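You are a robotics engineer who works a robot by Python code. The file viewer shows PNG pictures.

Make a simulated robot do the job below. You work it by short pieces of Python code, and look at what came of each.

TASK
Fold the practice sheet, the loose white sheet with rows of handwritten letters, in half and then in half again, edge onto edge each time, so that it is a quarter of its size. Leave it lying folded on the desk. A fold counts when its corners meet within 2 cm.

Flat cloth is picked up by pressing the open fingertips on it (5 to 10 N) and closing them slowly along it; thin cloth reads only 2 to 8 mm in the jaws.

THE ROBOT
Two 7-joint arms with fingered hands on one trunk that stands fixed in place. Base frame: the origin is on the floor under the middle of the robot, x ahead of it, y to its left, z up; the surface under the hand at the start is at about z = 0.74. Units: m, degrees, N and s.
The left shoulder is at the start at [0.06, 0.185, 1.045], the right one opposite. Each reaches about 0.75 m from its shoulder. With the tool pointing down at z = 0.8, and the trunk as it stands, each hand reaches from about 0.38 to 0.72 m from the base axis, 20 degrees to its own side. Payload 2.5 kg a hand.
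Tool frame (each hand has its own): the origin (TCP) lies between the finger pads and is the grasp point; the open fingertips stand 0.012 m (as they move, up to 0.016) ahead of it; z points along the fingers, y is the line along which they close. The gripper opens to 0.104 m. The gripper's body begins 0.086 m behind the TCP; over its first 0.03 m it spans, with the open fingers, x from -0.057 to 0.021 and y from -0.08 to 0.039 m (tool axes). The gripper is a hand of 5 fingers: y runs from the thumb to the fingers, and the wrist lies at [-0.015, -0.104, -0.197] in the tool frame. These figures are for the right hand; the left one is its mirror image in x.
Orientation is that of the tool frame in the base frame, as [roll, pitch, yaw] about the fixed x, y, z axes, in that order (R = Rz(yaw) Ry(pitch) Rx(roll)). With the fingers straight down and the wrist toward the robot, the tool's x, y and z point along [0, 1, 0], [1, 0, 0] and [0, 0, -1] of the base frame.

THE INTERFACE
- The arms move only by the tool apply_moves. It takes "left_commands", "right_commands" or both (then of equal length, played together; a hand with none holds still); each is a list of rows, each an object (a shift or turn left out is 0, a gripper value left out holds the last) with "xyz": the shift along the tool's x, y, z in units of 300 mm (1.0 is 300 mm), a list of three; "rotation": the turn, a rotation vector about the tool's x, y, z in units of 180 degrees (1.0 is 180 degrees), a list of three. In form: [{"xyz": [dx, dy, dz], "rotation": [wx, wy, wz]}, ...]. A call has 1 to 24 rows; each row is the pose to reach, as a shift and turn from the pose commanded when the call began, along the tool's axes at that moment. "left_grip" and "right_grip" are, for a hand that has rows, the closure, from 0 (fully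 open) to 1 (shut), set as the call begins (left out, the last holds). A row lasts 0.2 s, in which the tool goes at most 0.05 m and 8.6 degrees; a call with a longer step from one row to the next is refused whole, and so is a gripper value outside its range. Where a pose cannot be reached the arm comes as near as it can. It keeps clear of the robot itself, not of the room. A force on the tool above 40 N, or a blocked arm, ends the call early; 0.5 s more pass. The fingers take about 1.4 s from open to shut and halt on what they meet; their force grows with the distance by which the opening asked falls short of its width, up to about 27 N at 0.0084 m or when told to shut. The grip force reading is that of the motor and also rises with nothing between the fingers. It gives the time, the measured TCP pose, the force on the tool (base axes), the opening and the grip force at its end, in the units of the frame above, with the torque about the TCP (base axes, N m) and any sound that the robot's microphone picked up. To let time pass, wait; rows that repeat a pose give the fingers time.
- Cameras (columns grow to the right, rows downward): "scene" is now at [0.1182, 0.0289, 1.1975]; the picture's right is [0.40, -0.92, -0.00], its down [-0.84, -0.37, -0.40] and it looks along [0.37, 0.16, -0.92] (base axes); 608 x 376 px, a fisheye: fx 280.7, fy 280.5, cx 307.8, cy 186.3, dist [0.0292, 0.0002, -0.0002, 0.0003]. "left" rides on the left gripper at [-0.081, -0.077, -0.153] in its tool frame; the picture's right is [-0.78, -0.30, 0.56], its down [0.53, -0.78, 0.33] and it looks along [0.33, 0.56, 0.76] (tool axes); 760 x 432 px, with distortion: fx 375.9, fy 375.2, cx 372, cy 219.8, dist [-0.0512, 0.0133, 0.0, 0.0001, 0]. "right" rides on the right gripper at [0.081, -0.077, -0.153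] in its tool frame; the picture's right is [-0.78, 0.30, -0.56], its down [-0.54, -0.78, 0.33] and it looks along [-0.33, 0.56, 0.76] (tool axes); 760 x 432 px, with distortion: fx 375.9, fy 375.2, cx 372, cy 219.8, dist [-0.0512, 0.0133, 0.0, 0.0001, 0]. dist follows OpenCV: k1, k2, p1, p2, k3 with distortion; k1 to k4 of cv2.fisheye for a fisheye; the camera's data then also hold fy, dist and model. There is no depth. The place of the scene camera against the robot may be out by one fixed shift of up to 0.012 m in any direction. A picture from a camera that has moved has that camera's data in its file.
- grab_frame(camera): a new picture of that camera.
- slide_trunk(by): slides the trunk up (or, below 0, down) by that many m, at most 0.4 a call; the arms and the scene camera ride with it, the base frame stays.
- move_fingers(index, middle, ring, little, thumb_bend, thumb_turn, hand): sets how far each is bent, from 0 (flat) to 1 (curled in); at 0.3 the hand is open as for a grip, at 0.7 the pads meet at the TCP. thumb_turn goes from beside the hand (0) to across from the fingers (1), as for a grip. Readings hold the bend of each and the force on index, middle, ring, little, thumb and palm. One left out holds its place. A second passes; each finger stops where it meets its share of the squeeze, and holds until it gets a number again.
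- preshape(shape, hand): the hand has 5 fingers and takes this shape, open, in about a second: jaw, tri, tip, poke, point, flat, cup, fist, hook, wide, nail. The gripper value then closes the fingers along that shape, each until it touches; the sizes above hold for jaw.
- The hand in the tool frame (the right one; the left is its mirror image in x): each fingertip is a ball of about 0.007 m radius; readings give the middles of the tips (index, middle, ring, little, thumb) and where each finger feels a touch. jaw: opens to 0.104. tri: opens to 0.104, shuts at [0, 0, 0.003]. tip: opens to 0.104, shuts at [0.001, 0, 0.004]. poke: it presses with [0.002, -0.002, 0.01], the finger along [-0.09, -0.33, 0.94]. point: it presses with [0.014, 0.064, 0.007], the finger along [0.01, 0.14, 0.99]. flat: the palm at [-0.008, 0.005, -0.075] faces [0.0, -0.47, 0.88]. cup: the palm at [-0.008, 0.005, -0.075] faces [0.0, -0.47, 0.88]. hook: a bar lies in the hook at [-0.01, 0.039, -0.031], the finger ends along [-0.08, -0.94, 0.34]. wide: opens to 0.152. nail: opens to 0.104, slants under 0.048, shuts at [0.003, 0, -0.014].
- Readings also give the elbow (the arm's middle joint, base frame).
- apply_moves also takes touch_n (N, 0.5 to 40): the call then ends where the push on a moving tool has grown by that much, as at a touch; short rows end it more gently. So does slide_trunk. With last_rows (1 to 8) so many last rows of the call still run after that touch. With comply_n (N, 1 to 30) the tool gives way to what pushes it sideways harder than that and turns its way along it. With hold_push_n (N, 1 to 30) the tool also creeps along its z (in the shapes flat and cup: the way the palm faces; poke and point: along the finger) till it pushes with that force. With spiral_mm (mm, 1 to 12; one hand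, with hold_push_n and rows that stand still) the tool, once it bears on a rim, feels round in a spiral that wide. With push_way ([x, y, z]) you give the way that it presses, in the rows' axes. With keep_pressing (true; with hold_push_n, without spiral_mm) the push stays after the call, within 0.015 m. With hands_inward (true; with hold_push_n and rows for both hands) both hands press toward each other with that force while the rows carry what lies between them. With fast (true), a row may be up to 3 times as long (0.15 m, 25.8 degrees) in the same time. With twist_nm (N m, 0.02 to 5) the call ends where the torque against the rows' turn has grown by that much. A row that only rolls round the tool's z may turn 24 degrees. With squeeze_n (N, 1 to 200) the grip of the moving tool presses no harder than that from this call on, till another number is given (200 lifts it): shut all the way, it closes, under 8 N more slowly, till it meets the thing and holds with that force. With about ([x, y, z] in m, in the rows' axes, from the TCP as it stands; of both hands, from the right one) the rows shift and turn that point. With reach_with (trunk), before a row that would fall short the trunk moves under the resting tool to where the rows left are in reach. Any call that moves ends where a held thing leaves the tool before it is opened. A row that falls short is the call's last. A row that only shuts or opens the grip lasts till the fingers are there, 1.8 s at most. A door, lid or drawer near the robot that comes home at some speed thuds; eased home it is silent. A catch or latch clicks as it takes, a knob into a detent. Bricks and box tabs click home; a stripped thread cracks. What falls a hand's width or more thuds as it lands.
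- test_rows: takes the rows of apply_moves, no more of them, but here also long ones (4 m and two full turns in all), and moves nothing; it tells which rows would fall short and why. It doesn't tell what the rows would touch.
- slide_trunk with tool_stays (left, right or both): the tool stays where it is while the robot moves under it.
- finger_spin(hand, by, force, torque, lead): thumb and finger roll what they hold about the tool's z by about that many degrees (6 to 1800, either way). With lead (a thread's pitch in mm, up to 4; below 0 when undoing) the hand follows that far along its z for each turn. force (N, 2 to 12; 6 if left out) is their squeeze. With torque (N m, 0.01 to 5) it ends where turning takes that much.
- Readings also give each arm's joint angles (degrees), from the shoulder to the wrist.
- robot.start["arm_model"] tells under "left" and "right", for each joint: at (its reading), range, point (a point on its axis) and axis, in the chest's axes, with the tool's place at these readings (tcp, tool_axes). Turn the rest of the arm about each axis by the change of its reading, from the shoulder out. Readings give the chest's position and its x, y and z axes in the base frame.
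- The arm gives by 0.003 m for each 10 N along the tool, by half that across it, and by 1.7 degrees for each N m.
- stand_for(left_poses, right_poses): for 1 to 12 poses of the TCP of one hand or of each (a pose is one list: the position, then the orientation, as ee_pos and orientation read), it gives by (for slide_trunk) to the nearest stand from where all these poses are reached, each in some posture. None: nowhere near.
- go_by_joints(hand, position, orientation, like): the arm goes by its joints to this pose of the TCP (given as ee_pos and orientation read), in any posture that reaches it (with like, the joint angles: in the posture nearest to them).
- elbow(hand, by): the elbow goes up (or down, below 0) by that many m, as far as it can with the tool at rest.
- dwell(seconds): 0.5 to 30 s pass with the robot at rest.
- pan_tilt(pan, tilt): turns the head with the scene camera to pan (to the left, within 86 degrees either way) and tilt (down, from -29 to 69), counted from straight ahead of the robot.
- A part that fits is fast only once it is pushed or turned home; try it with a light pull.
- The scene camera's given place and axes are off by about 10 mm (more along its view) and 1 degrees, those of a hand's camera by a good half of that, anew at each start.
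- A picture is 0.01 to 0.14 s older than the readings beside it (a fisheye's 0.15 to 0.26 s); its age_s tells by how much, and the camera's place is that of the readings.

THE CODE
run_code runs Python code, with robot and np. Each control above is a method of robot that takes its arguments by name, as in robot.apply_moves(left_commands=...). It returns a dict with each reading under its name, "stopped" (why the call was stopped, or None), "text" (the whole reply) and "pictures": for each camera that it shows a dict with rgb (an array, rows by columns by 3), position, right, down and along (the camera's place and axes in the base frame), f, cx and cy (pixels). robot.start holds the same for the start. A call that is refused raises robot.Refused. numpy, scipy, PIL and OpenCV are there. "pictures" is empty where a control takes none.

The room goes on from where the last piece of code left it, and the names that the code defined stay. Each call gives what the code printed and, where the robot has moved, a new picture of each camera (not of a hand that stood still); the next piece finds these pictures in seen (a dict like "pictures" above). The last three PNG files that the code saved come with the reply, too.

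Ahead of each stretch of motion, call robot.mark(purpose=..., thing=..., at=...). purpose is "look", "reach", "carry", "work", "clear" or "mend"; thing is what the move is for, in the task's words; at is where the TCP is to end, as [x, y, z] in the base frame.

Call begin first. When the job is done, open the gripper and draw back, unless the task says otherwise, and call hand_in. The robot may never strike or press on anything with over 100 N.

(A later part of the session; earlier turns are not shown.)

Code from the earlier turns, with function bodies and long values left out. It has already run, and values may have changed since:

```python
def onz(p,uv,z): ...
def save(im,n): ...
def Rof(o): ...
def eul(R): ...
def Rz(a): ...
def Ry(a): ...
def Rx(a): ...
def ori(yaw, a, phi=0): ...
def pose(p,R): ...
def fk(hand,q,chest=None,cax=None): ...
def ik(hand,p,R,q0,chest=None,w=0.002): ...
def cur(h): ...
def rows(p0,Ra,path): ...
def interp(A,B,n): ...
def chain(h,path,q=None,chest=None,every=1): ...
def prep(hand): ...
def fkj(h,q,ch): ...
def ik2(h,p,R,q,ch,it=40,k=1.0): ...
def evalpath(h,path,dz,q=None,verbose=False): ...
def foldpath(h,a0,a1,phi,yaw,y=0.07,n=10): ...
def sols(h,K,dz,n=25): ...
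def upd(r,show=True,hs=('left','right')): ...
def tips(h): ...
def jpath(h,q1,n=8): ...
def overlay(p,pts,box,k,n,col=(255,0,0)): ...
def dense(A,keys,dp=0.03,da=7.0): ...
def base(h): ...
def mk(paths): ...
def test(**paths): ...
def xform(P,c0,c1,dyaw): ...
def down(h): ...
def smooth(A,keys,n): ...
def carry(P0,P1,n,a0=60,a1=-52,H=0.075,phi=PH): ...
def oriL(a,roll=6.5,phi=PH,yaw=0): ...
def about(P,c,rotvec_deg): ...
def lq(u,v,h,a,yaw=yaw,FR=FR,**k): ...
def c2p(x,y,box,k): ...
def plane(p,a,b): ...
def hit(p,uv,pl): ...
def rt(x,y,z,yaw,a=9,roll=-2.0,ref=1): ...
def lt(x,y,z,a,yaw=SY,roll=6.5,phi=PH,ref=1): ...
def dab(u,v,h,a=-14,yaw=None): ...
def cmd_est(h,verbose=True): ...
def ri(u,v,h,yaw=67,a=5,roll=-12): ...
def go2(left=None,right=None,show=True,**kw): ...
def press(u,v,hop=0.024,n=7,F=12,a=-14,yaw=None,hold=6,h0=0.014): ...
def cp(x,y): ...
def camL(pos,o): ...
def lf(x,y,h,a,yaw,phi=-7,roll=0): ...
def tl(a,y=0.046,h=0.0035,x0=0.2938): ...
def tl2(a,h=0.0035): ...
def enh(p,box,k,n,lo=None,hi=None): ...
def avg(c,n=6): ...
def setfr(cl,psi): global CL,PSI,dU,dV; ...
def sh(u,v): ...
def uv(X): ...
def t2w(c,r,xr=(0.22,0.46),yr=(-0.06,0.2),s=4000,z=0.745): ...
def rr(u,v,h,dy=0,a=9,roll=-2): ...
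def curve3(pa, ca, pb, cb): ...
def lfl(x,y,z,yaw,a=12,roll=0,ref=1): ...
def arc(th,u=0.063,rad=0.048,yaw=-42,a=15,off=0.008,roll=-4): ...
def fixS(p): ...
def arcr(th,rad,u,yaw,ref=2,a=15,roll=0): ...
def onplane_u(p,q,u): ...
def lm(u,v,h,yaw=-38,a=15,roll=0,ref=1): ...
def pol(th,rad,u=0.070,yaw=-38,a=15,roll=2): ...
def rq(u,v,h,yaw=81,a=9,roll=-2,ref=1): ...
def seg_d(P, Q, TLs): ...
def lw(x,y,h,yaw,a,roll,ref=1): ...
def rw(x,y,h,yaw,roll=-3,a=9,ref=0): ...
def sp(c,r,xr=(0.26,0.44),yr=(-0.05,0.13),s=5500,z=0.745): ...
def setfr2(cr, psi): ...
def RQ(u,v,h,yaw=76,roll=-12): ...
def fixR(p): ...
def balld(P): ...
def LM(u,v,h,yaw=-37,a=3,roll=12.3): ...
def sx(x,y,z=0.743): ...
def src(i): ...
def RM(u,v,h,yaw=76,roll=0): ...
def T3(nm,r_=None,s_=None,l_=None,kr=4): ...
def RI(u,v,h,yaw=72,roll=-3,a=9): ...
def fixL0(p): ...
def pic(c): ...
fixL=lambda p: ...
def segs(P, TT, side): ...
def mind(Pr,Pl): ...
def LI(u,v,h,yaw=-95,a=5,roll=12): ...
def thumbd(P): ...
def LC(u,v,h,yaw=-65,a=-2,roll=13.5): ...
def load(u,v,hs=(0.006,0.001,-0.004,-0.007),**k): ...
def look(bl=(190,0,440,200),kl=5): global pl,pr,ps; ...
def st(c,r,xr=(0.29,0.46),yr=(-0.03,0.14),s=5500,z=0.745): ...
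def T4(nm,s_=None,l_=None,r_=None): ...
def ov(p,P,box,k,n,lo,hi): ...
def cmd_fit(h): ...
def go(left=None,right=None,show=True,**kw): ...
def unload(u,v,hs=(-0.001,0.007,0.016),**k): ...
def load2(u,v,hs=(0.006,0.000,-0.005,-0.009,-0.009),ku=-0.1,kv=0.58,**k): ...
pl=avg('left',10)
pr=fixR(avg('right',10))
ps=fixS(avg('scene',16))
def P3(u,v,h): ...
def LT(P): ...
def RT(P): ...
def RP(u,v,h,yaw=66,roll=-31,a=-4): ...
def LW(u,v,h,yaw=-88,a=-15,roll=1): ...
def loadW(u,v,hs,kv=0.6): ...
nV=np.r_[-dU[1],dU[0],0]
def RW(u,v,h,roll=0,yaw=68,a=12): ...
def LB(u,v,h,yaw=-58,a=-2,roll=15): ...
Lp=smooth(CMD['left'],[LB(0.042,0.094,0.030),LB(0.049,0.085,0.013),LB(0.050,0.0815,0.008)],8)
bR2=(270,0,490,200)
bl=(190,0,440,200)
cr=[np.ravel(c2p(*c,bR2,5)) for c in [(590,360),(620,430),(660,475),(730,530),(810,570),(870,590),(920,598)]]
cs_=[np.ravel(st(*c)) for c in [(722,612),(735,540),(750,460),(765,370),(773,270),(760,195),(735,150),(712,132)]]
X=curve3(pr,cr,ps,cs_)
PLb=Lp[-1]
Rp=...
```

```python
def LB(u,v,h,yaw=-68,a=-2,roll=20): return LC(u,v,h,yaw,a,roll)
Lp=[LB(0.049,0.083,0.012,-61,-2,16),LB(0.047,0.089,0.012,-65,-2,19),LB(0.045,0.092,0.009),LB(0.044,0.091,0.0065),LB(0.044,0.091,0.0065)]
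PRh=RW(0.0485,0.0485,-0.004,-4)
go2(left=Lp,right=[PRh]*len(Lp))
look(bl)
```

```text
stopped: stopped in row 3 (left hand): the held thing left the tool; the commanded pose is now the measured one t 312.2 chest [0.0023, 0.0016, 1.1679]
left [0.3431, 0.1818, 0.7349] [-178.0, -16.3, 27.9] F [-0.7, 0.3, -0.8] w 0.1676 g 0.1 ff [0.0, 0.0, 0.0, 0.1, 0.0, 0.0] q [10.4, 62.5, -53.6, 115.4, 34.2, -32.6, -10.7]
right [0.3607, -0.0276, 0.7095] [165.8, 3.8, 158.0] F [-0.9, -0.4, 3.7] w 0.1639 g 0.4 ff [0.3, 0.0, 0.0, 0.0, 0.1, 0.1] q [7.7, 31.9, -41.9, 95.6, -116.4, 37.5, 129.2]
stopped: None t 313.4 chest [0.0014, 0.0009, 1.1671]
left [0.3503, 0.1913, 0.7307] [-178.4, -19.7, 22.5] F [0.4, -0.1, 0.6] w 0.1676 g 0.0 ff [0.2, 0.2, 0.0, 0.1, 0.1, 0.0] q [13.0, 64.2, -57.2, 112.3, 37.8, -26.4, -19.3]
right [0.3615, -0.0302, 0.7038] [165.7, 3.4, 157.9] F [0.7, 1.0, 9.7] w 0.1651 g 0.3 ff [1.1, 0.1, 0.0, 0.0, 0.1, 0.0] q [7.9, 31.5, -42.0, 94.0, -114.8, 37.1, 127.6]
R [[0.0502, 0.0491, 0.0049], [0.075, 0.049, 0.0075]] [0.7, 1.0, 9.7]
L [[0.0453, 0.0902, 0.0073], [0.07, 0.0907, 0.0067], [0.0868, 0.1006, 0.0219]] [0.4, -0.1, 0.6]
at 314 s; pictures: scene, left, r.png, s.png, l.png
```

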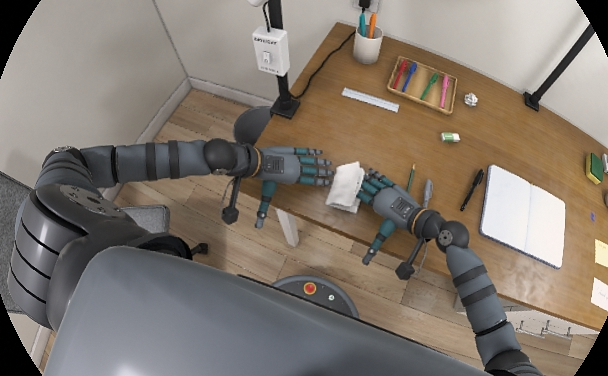

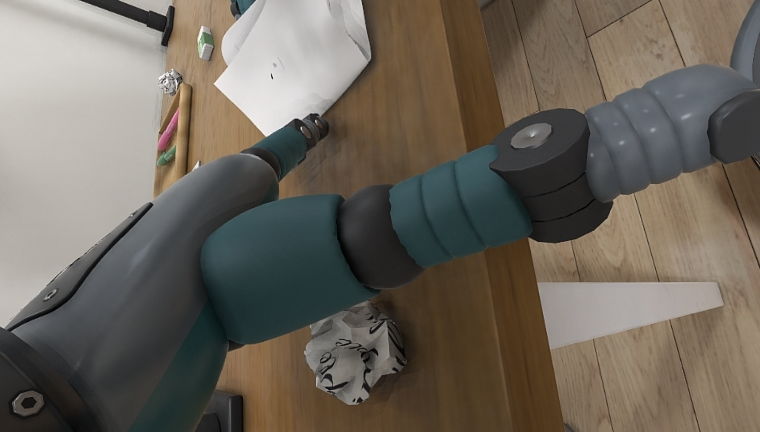

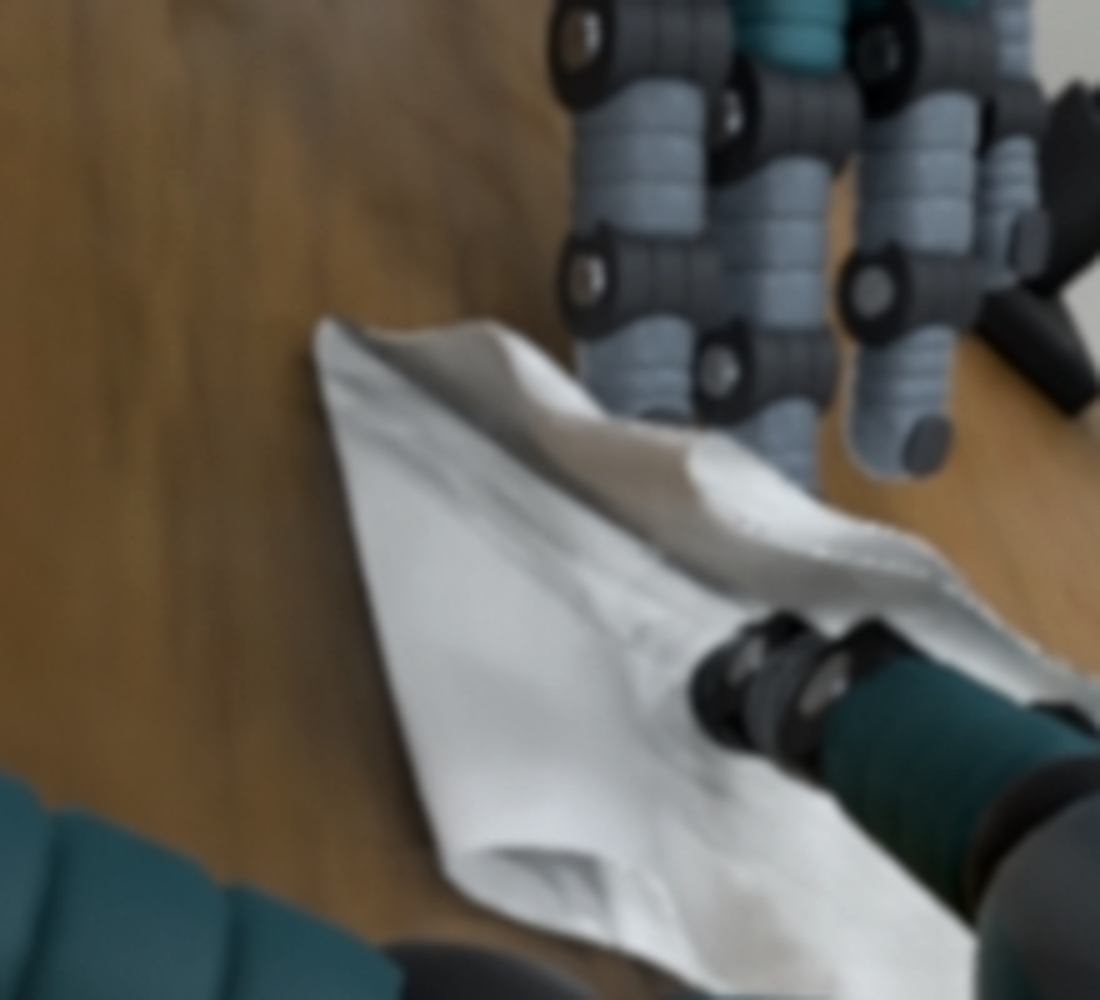

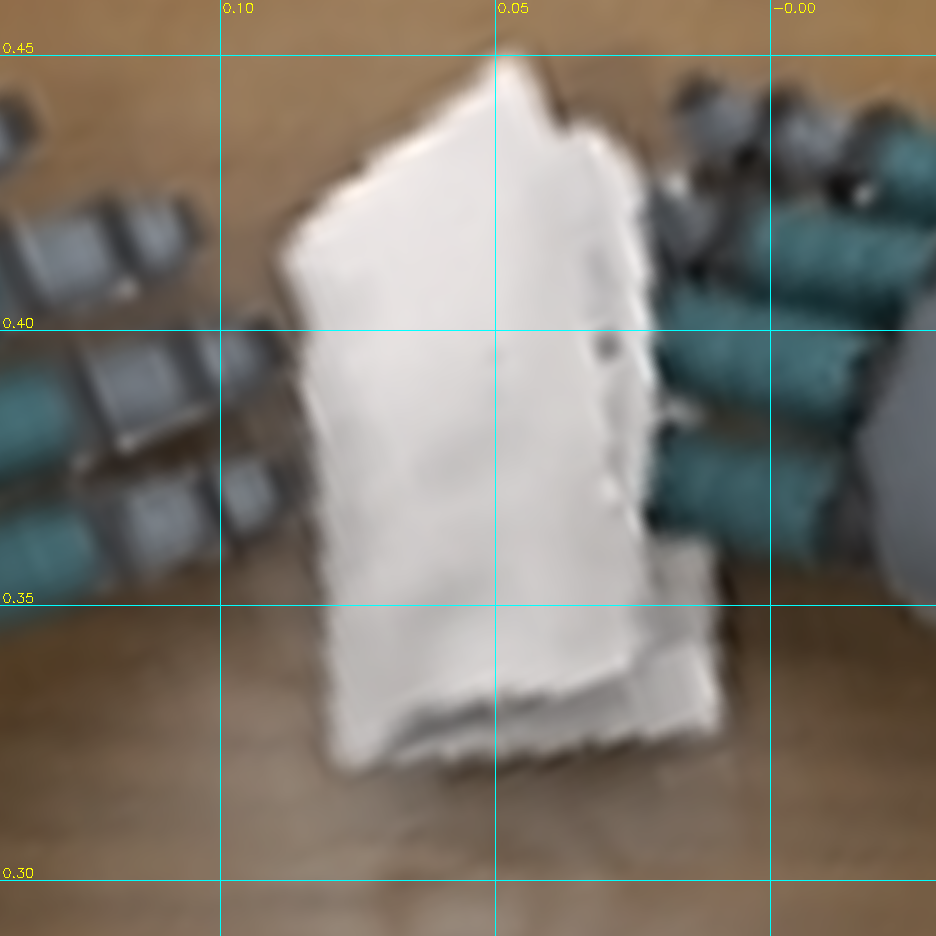

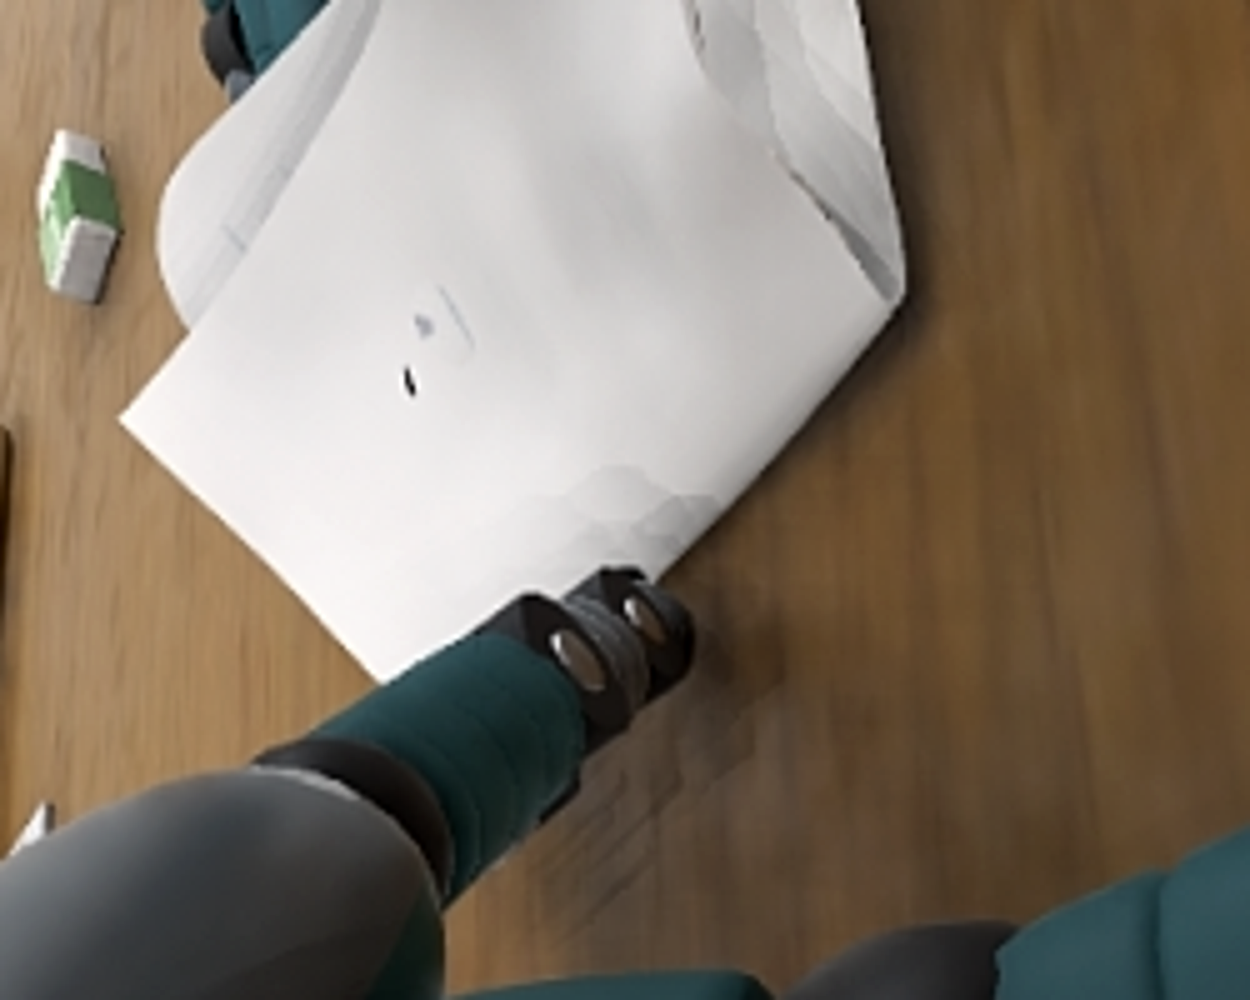

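```python
def LA(v,h,u=0.044): return LB(u,v+0.0008,h-0.0005)
Lp=[LA(0.088,0.0068),LA(0.086,0.0068),LA(0.0848,0.0072),LA(0.084,0.009),LA(0.083,0.0115),LA(0.0818,0.014),LA(0.0805,0.016)]
go2(left=Lp,right=[PRh]*len(Lp))
look(bl)
```

```text
stopped: None t 315.5 chest [0.0015, 0.0011, 1.1671]
left [0.3524, 0.1815, 0.7387] [-178.4, -19.7, 22.5] F [-0.2, -0.1, 0.2] w 0.1676 g 0.1 ff [0.1, 0.0, 0.1, 0.0, 0.0, 0.1] q [13.3, 63.4, -56.3, 114.4, 36.5, -29.5, -17.7]
right [0.3606, -0.0285, 0.7052] [165.7, 3.4, 157.9] F [0.3, 1.3, 9.6] w 0.1648 g 0.7 ff [1.2, 0.0, 0.1, 0.0, 0.0, 0.1] q [8.0, 31.5, -42.0, 94.1, -114.8, 37.1, 127.6]
R [[0.0497, 0.0498, 0.005], [0.0743, 0.0507, 0.0089]] [0.3, 1.3, 9.6]
L [[0.0463, 0.0802, 0.0153], [0.0712, 0.0801, 0.0152], [0.0878, 0.0907, 0.0299]] [-0.2, -0.1, 0.2]
at 315 s; pictures: scene, left, r.png, s.png, l.png
```

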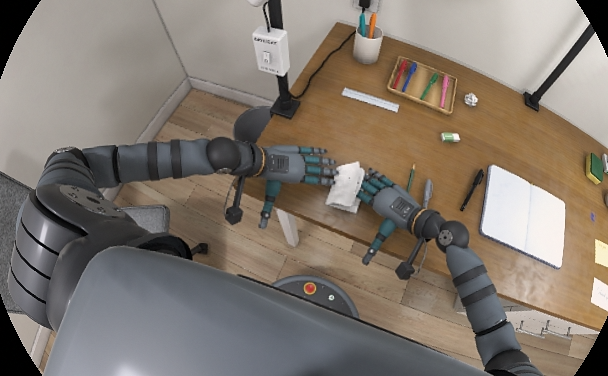

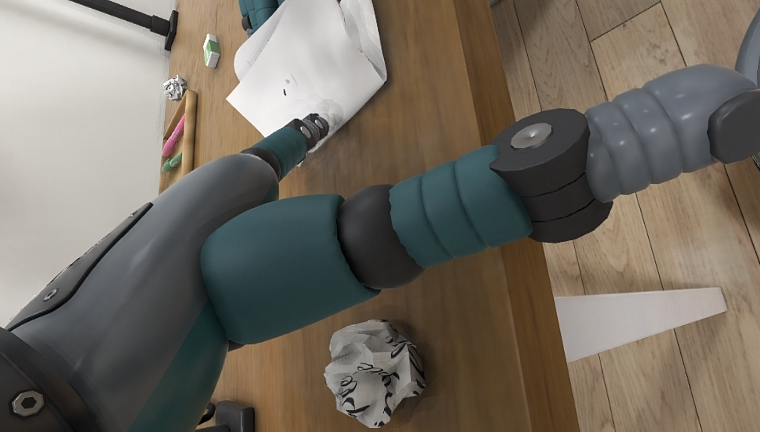

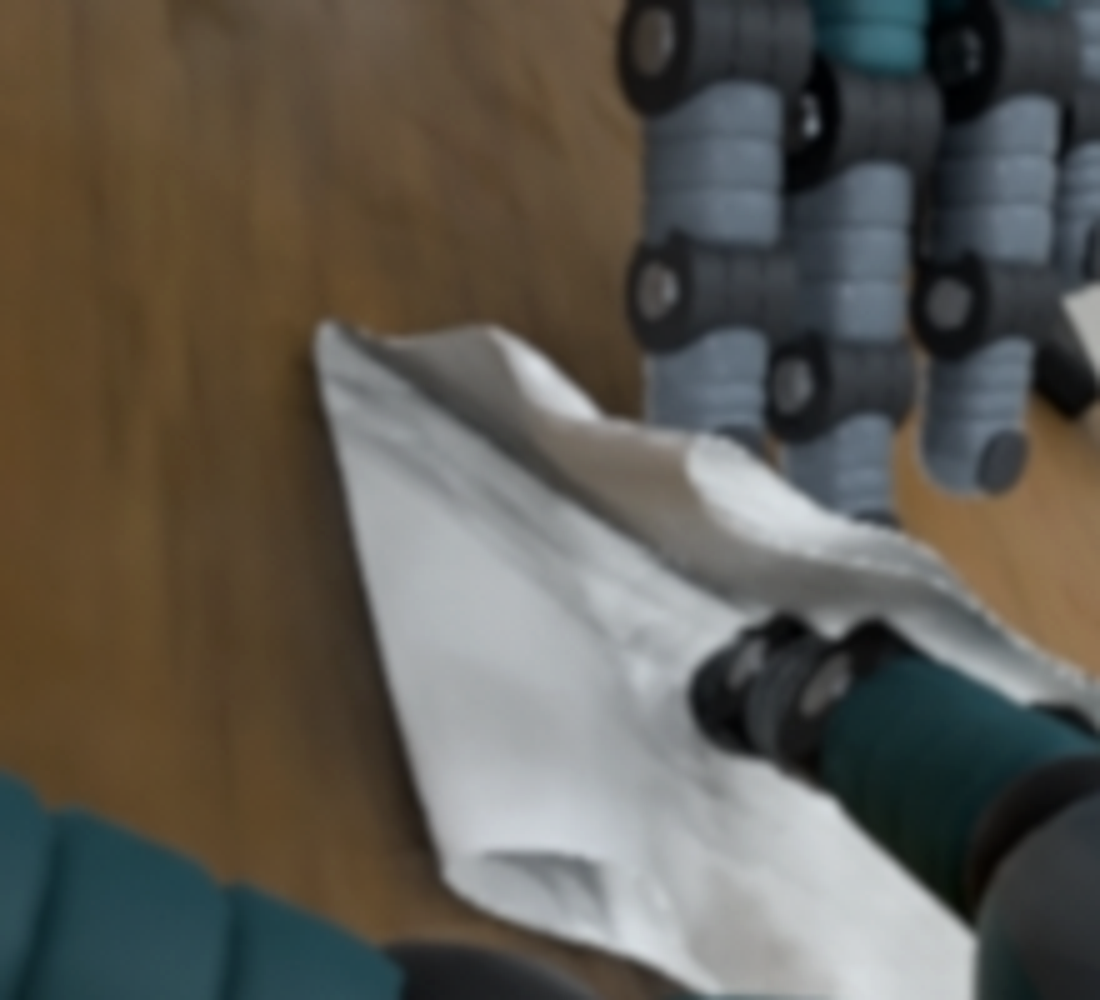

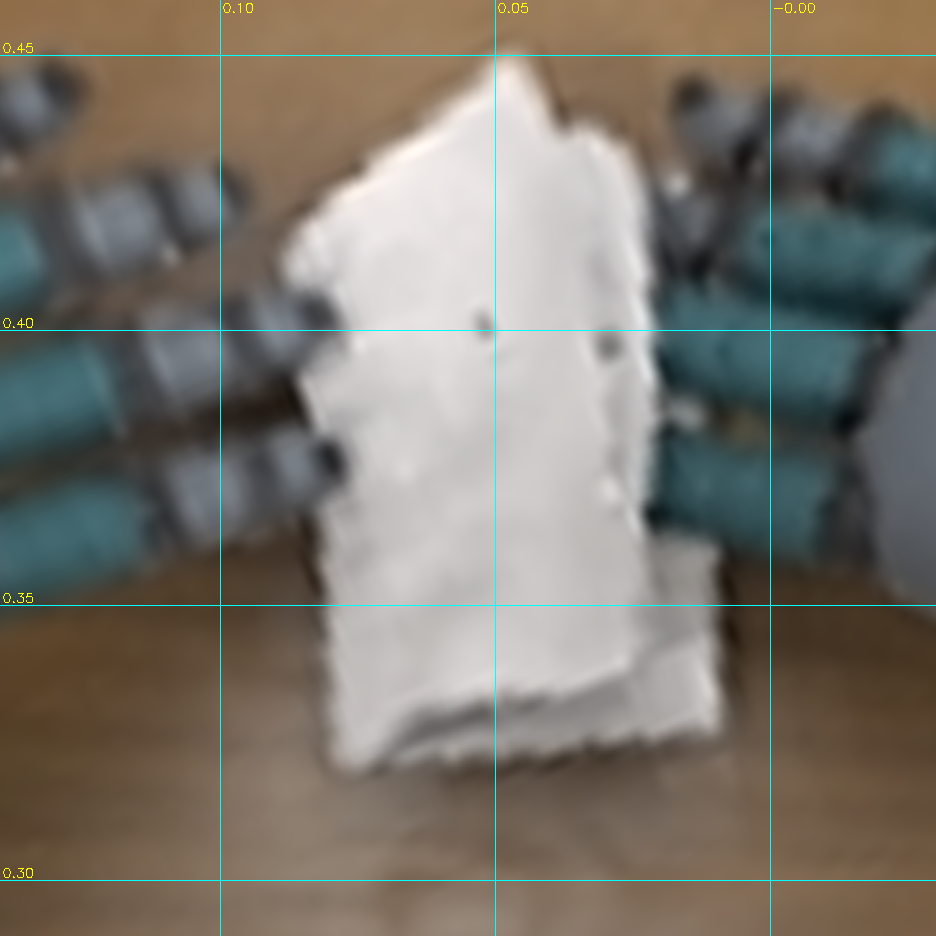

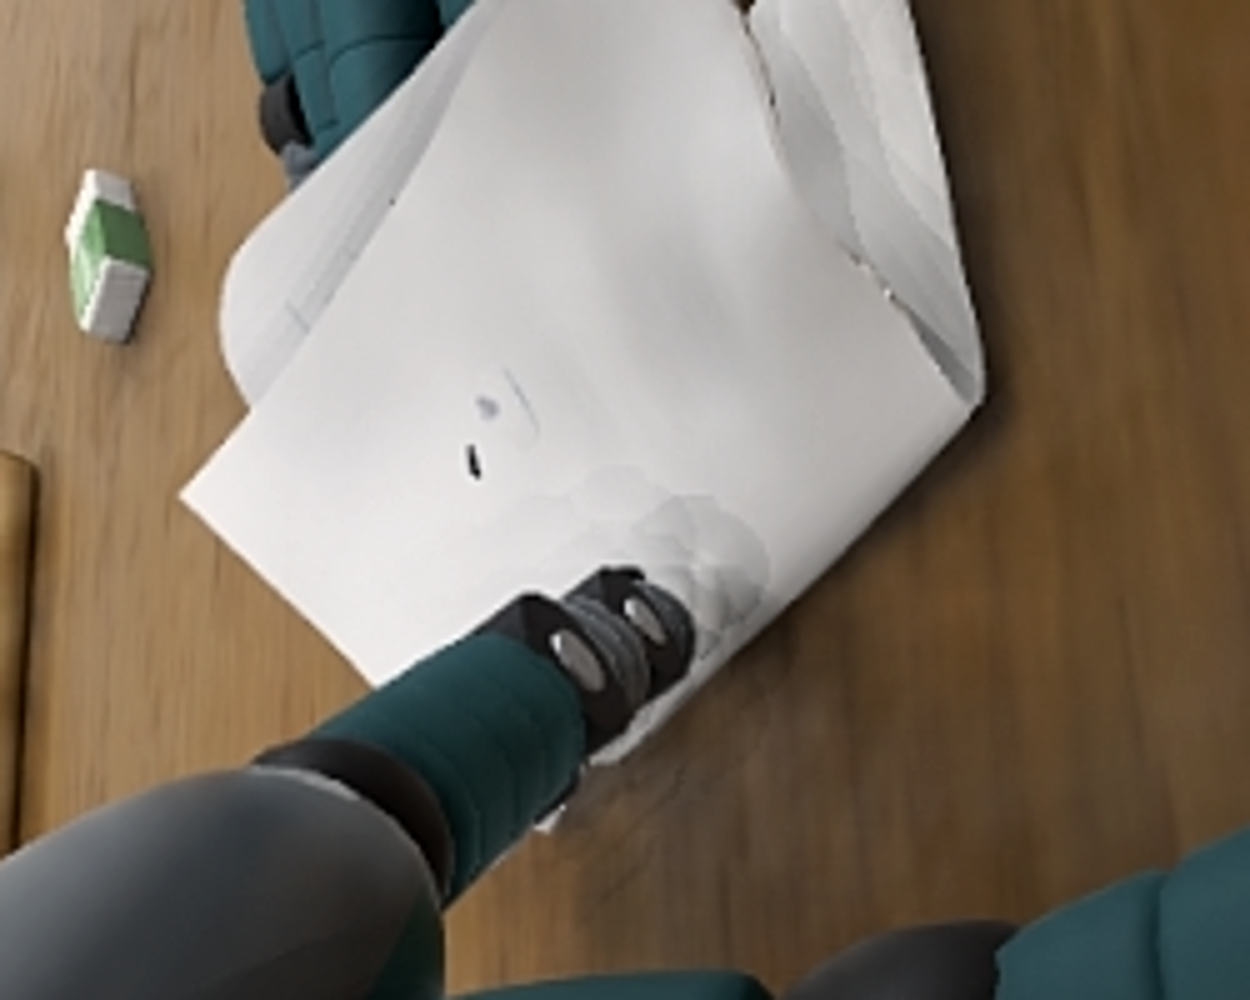

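```python
Lp=[LA(0.086,0.016),LA(0.091,0.012),LA(0.093,0.008),LA(0.093,0.0068),LA(0.093,0.0068),LA(0.093,0.0068),LA(0.093,0.0068),LA(0.093,0.0068)]
Rp=[PRh,PRh,RW(0.0495,0.0495,0.001,-3),RW(0.050,0.050,0.006,-2),RW(0.050,0.051,0.011,-1),RW(0.050,0.052,0.016,-1),RW(0.050,0.053,0.021,-1),RW(0.050,0.053,0.024,-1)]
go2(left=Lp,right=Rp)
look(bl)
```

```text
stopped: None t 317.4 chest [0.0017, 0.0006, 1.168]
left [0.351, 0.1937, 0.7298] [-178.4, -19.8, 22.4] F [0.2, 0.6, 1.8] w 0.1679 g 0.5 ff [0.7, 0.4, 0.0, 0.0, 0.0, 0.1] q [12.8, 64.7, -57.3, 112.2, 38.1, -25.7, -19.5]
right [0.3583, -0.0269, 0.7272] [167.5, 0.8, 158.4] F [0.7, 0.1, -0.1] w 0.1648 g 0.1 ff [0.1, 0.0, 0.1, 0.0, 0.1, 0.1] q [9.4, 32.2, -41.1, 98.6, -117.7, 43.2, 135.1]
R [[0.0492, 0.0516, 0.0235], [0.0739, 0.0533, 0.0275]] [0.7, 0.1, -0.1]
L [[0.0455, 0.0919, 0.0053], [0.0712, 0.0918, 0.0075], [0.0875, 0.1028, 0.0211]] [0.2, 0.6, 1.8]
at 318 s; pictures: scene, right, left, r.png, s.png, l.png
```

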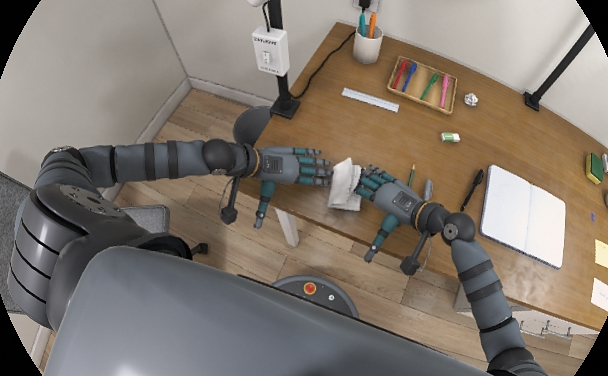

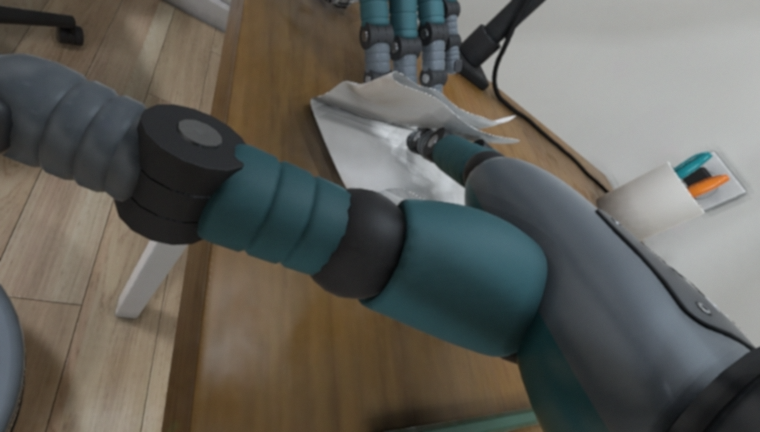

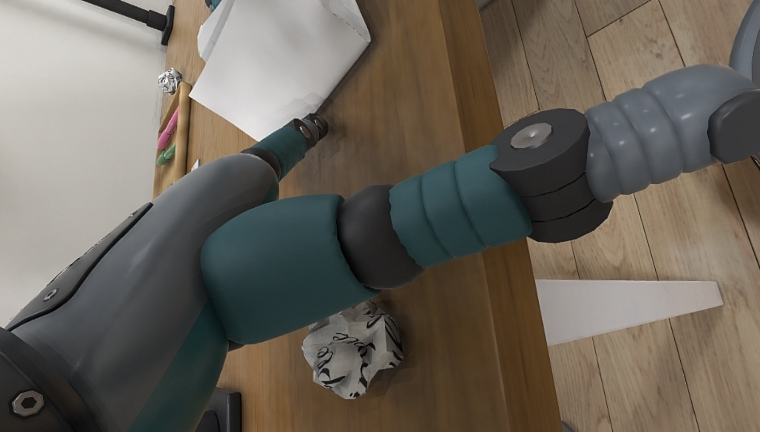

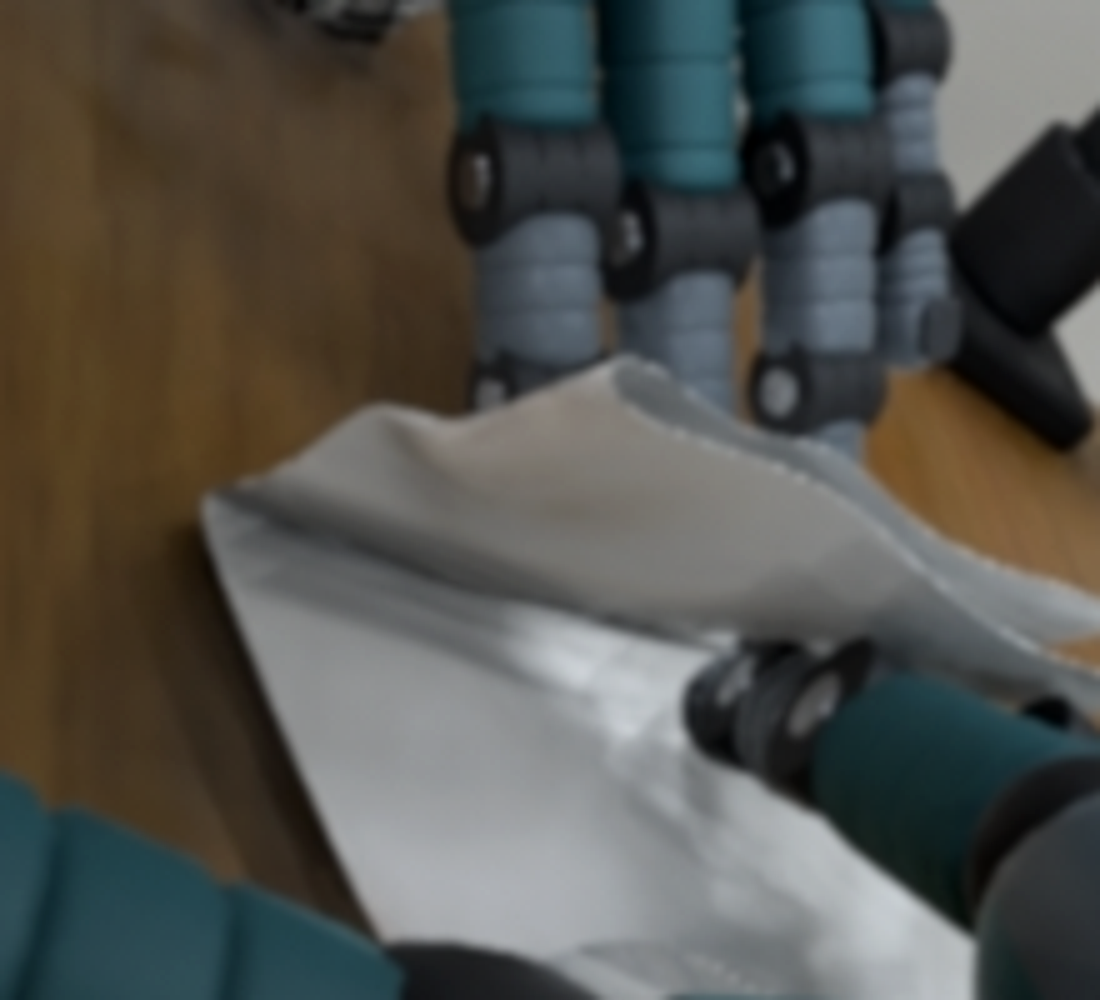

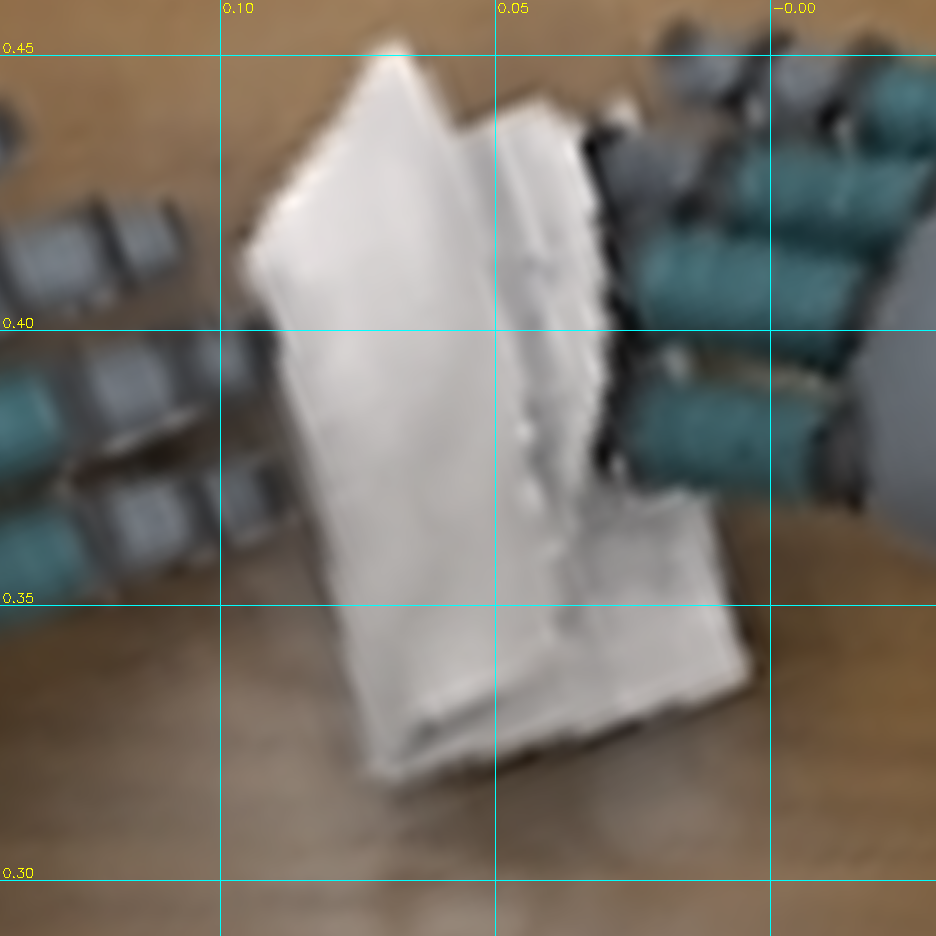

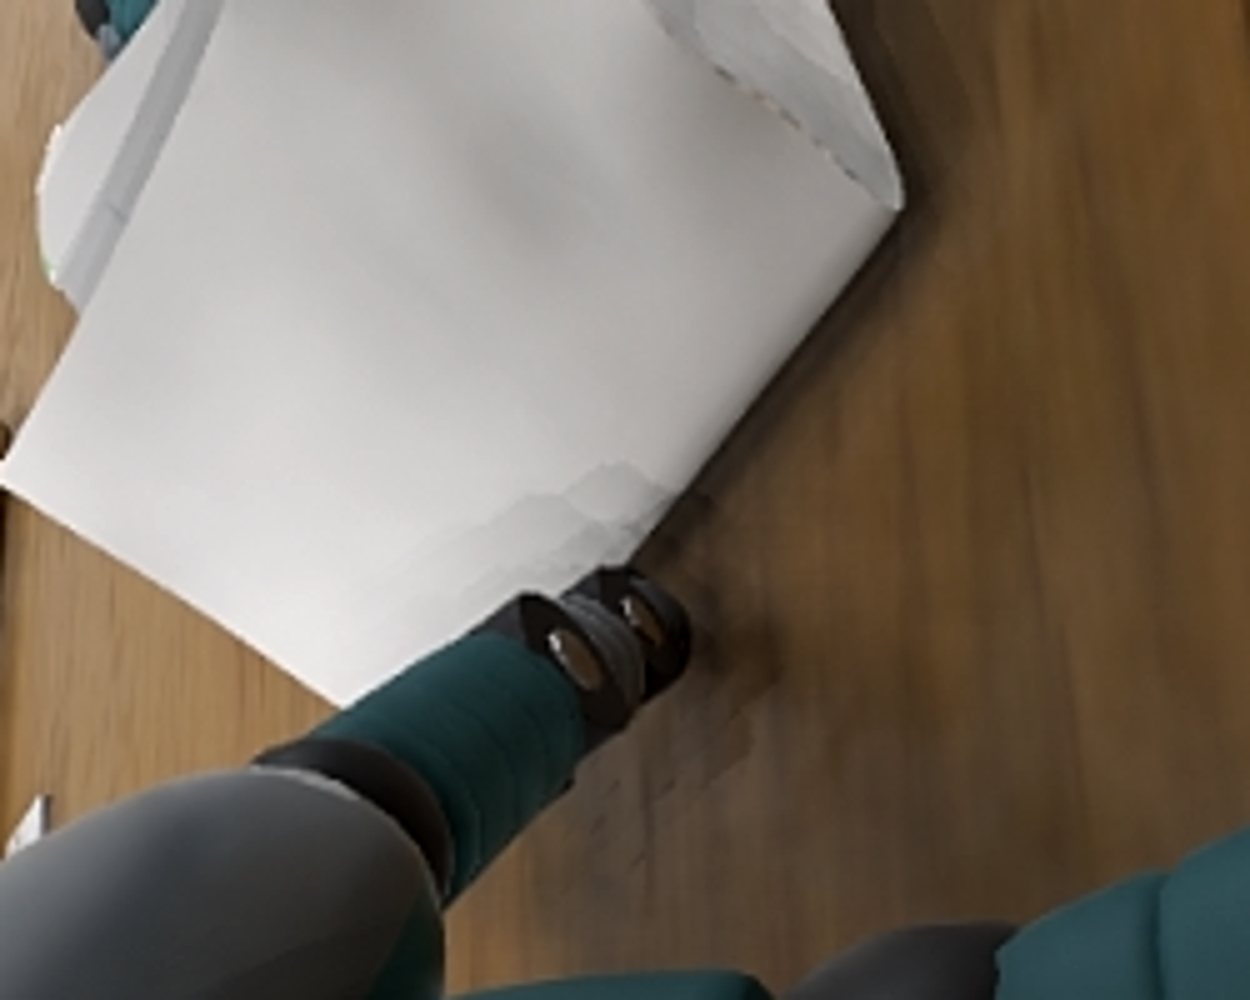

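```python
T4('apex',s_=(372,778),l_=(898,208),r_=(205,500))
cl=[np.ravel(c2p(*c,bl,5)) for c in [(898,208),(820,310),(750,405),(690,480),(630,560)]]
cs_=[np.ravel(st(*c)) for c in [(372,778),(350,680),(328,570),(305,470),(285,380),(272,320),(245,270)]]
X=curve3(pl,cl,ps,cs_);print('fold');print(np.round(np.c_[uv(X[:,:3]),X[:,3]],4))
T4('CL',s_=(555,640),r_=(618,360))
for c in [(245,270),(272,320),(285,380),(750,672)]: print(np.round(uv(onz(ps,st(*c),0.752)),4))
enh(pl,(280,80,380,180),9,'l.png',0,200)
```

```text
apex [-0.0086  0.0741  0.0041] [array([0.3, 0. ]), array([0.4, 0.6]), array([-0.2, -0.8])]
fold
[[-0.0091  0.0746  0.0049  0.1908]
 [ 0.0047  0.0761  0.005   0.0128]
 [ 0.0188  0.0774  0.0048  0.1082]
 [ 0.0312  0.0785  0.0051  0.0676]
 [ 0.0449  0.08    0.0053  0.0662]]
CL [-0.0074  0.0396  0.0568] [array([ 0.3, -0.3]), array([-2.1, -0.9])]
[[0.0816 0.0867 0.012 ]]
[[0.0721 0.0829 0.012 ]]
[[0.0612 0.0818 0.012 ]]
[[-0.0004  0.0047  0.012 ]]
at 318 s; pictures: l.png
```

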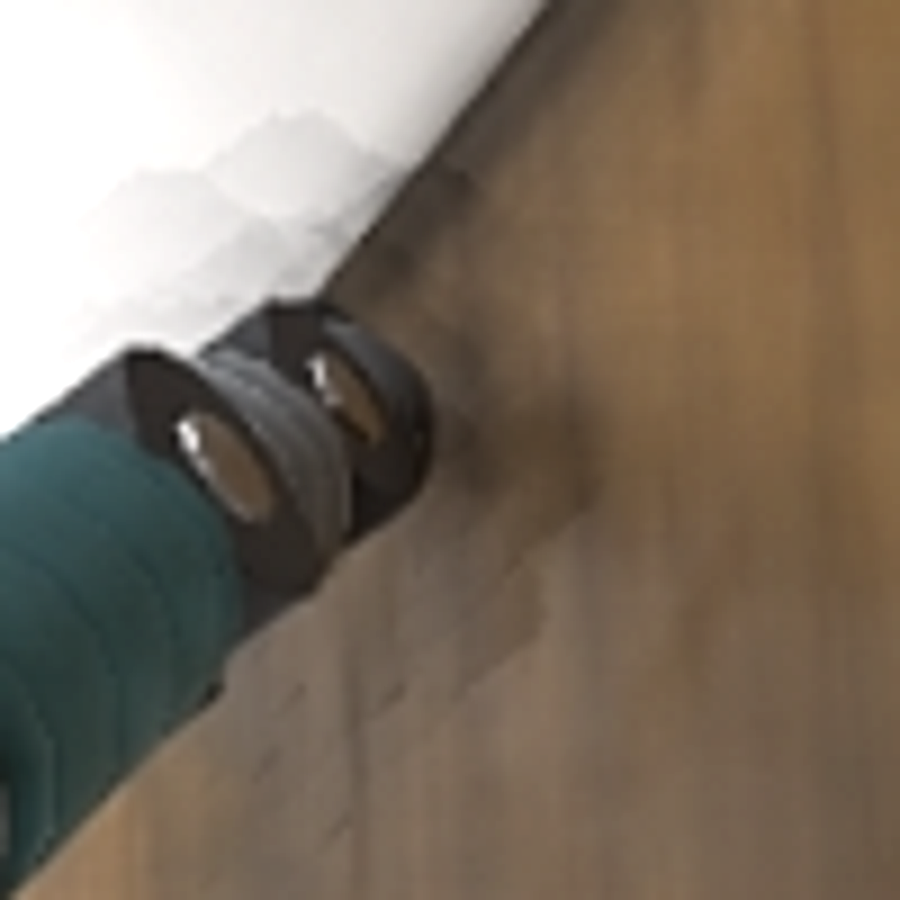

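```python
PLb=LA(0.094,0.0072)
Rp=[RW(0.050,0.053,0.028,-2,68,14),RW(0.050,0.053,0.032,-3,68,17),RW(0.050,0.053,0.035,-4,68,20),RW(0.050,0.053,0.036,-4,68,21)]
print(np.round(RT(Rp[-1]),3));print(test(right=Rp))
go2(left=[PLb]*len(Rp),right=Rp)
look(bl)
```

```text
[[ 0.05   0.053  0.036]
 [ 0.076  0.054  0.039]
 [ 0.089  0.035  0.042]
 [ 0.096  0.004  0.048]
 [-0.107 -0.033  0.045]]
every row is in reach
right fingertips at the last pose, as now bent (base frame): [[0.38, 0.057, 0.775], [0.405, 0.06, 0.78], [0.42, 0.044, 0.782], [0.432, 0.013, 0.789], [0.233, -0.046, 0.785]]
None
stopped: None t 318.8 chest [0.0017, 0.0006, 1.168]
left [0.3516, 0.1943, 0.7304] [-178.3, -19.8, 22.3] F [1.1, -0.1, 0.0] w 0.1679 g 0.3 ff [0.3, 0.0, 0.1, 0.0, 0.0, 0.0] q [12.9, 64.7, -57.3, 112.3, 38.1, -25.9, -19.5]
right [0.3631, -0.0216, 0.7262] [158.6, 3.5, 158.1] F [-0.2, -0.7, 0.9] w 0.1649 g 0.1 ff [0.0, 0.0, 0.0, 0.0, 0.0, 0.0] q [6.0, 32.8, -39.7, 95.3, -102.6, 34.2, 116.8]
R [[0.0497, 0.0515, 0.0346], [0.0737, 0.0525, 0.0415]] [-0.2, -0.7, 0.9]
L [[0.0461, 0.0924, 0.0057], [0.0718, 0.0923, 0.0079], [0.0881, 0.1033, 0.0215]] [1.1, -0.1, 0.0]
at 319 s; pictures: scene, right, r.png, s.png, l.png
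```

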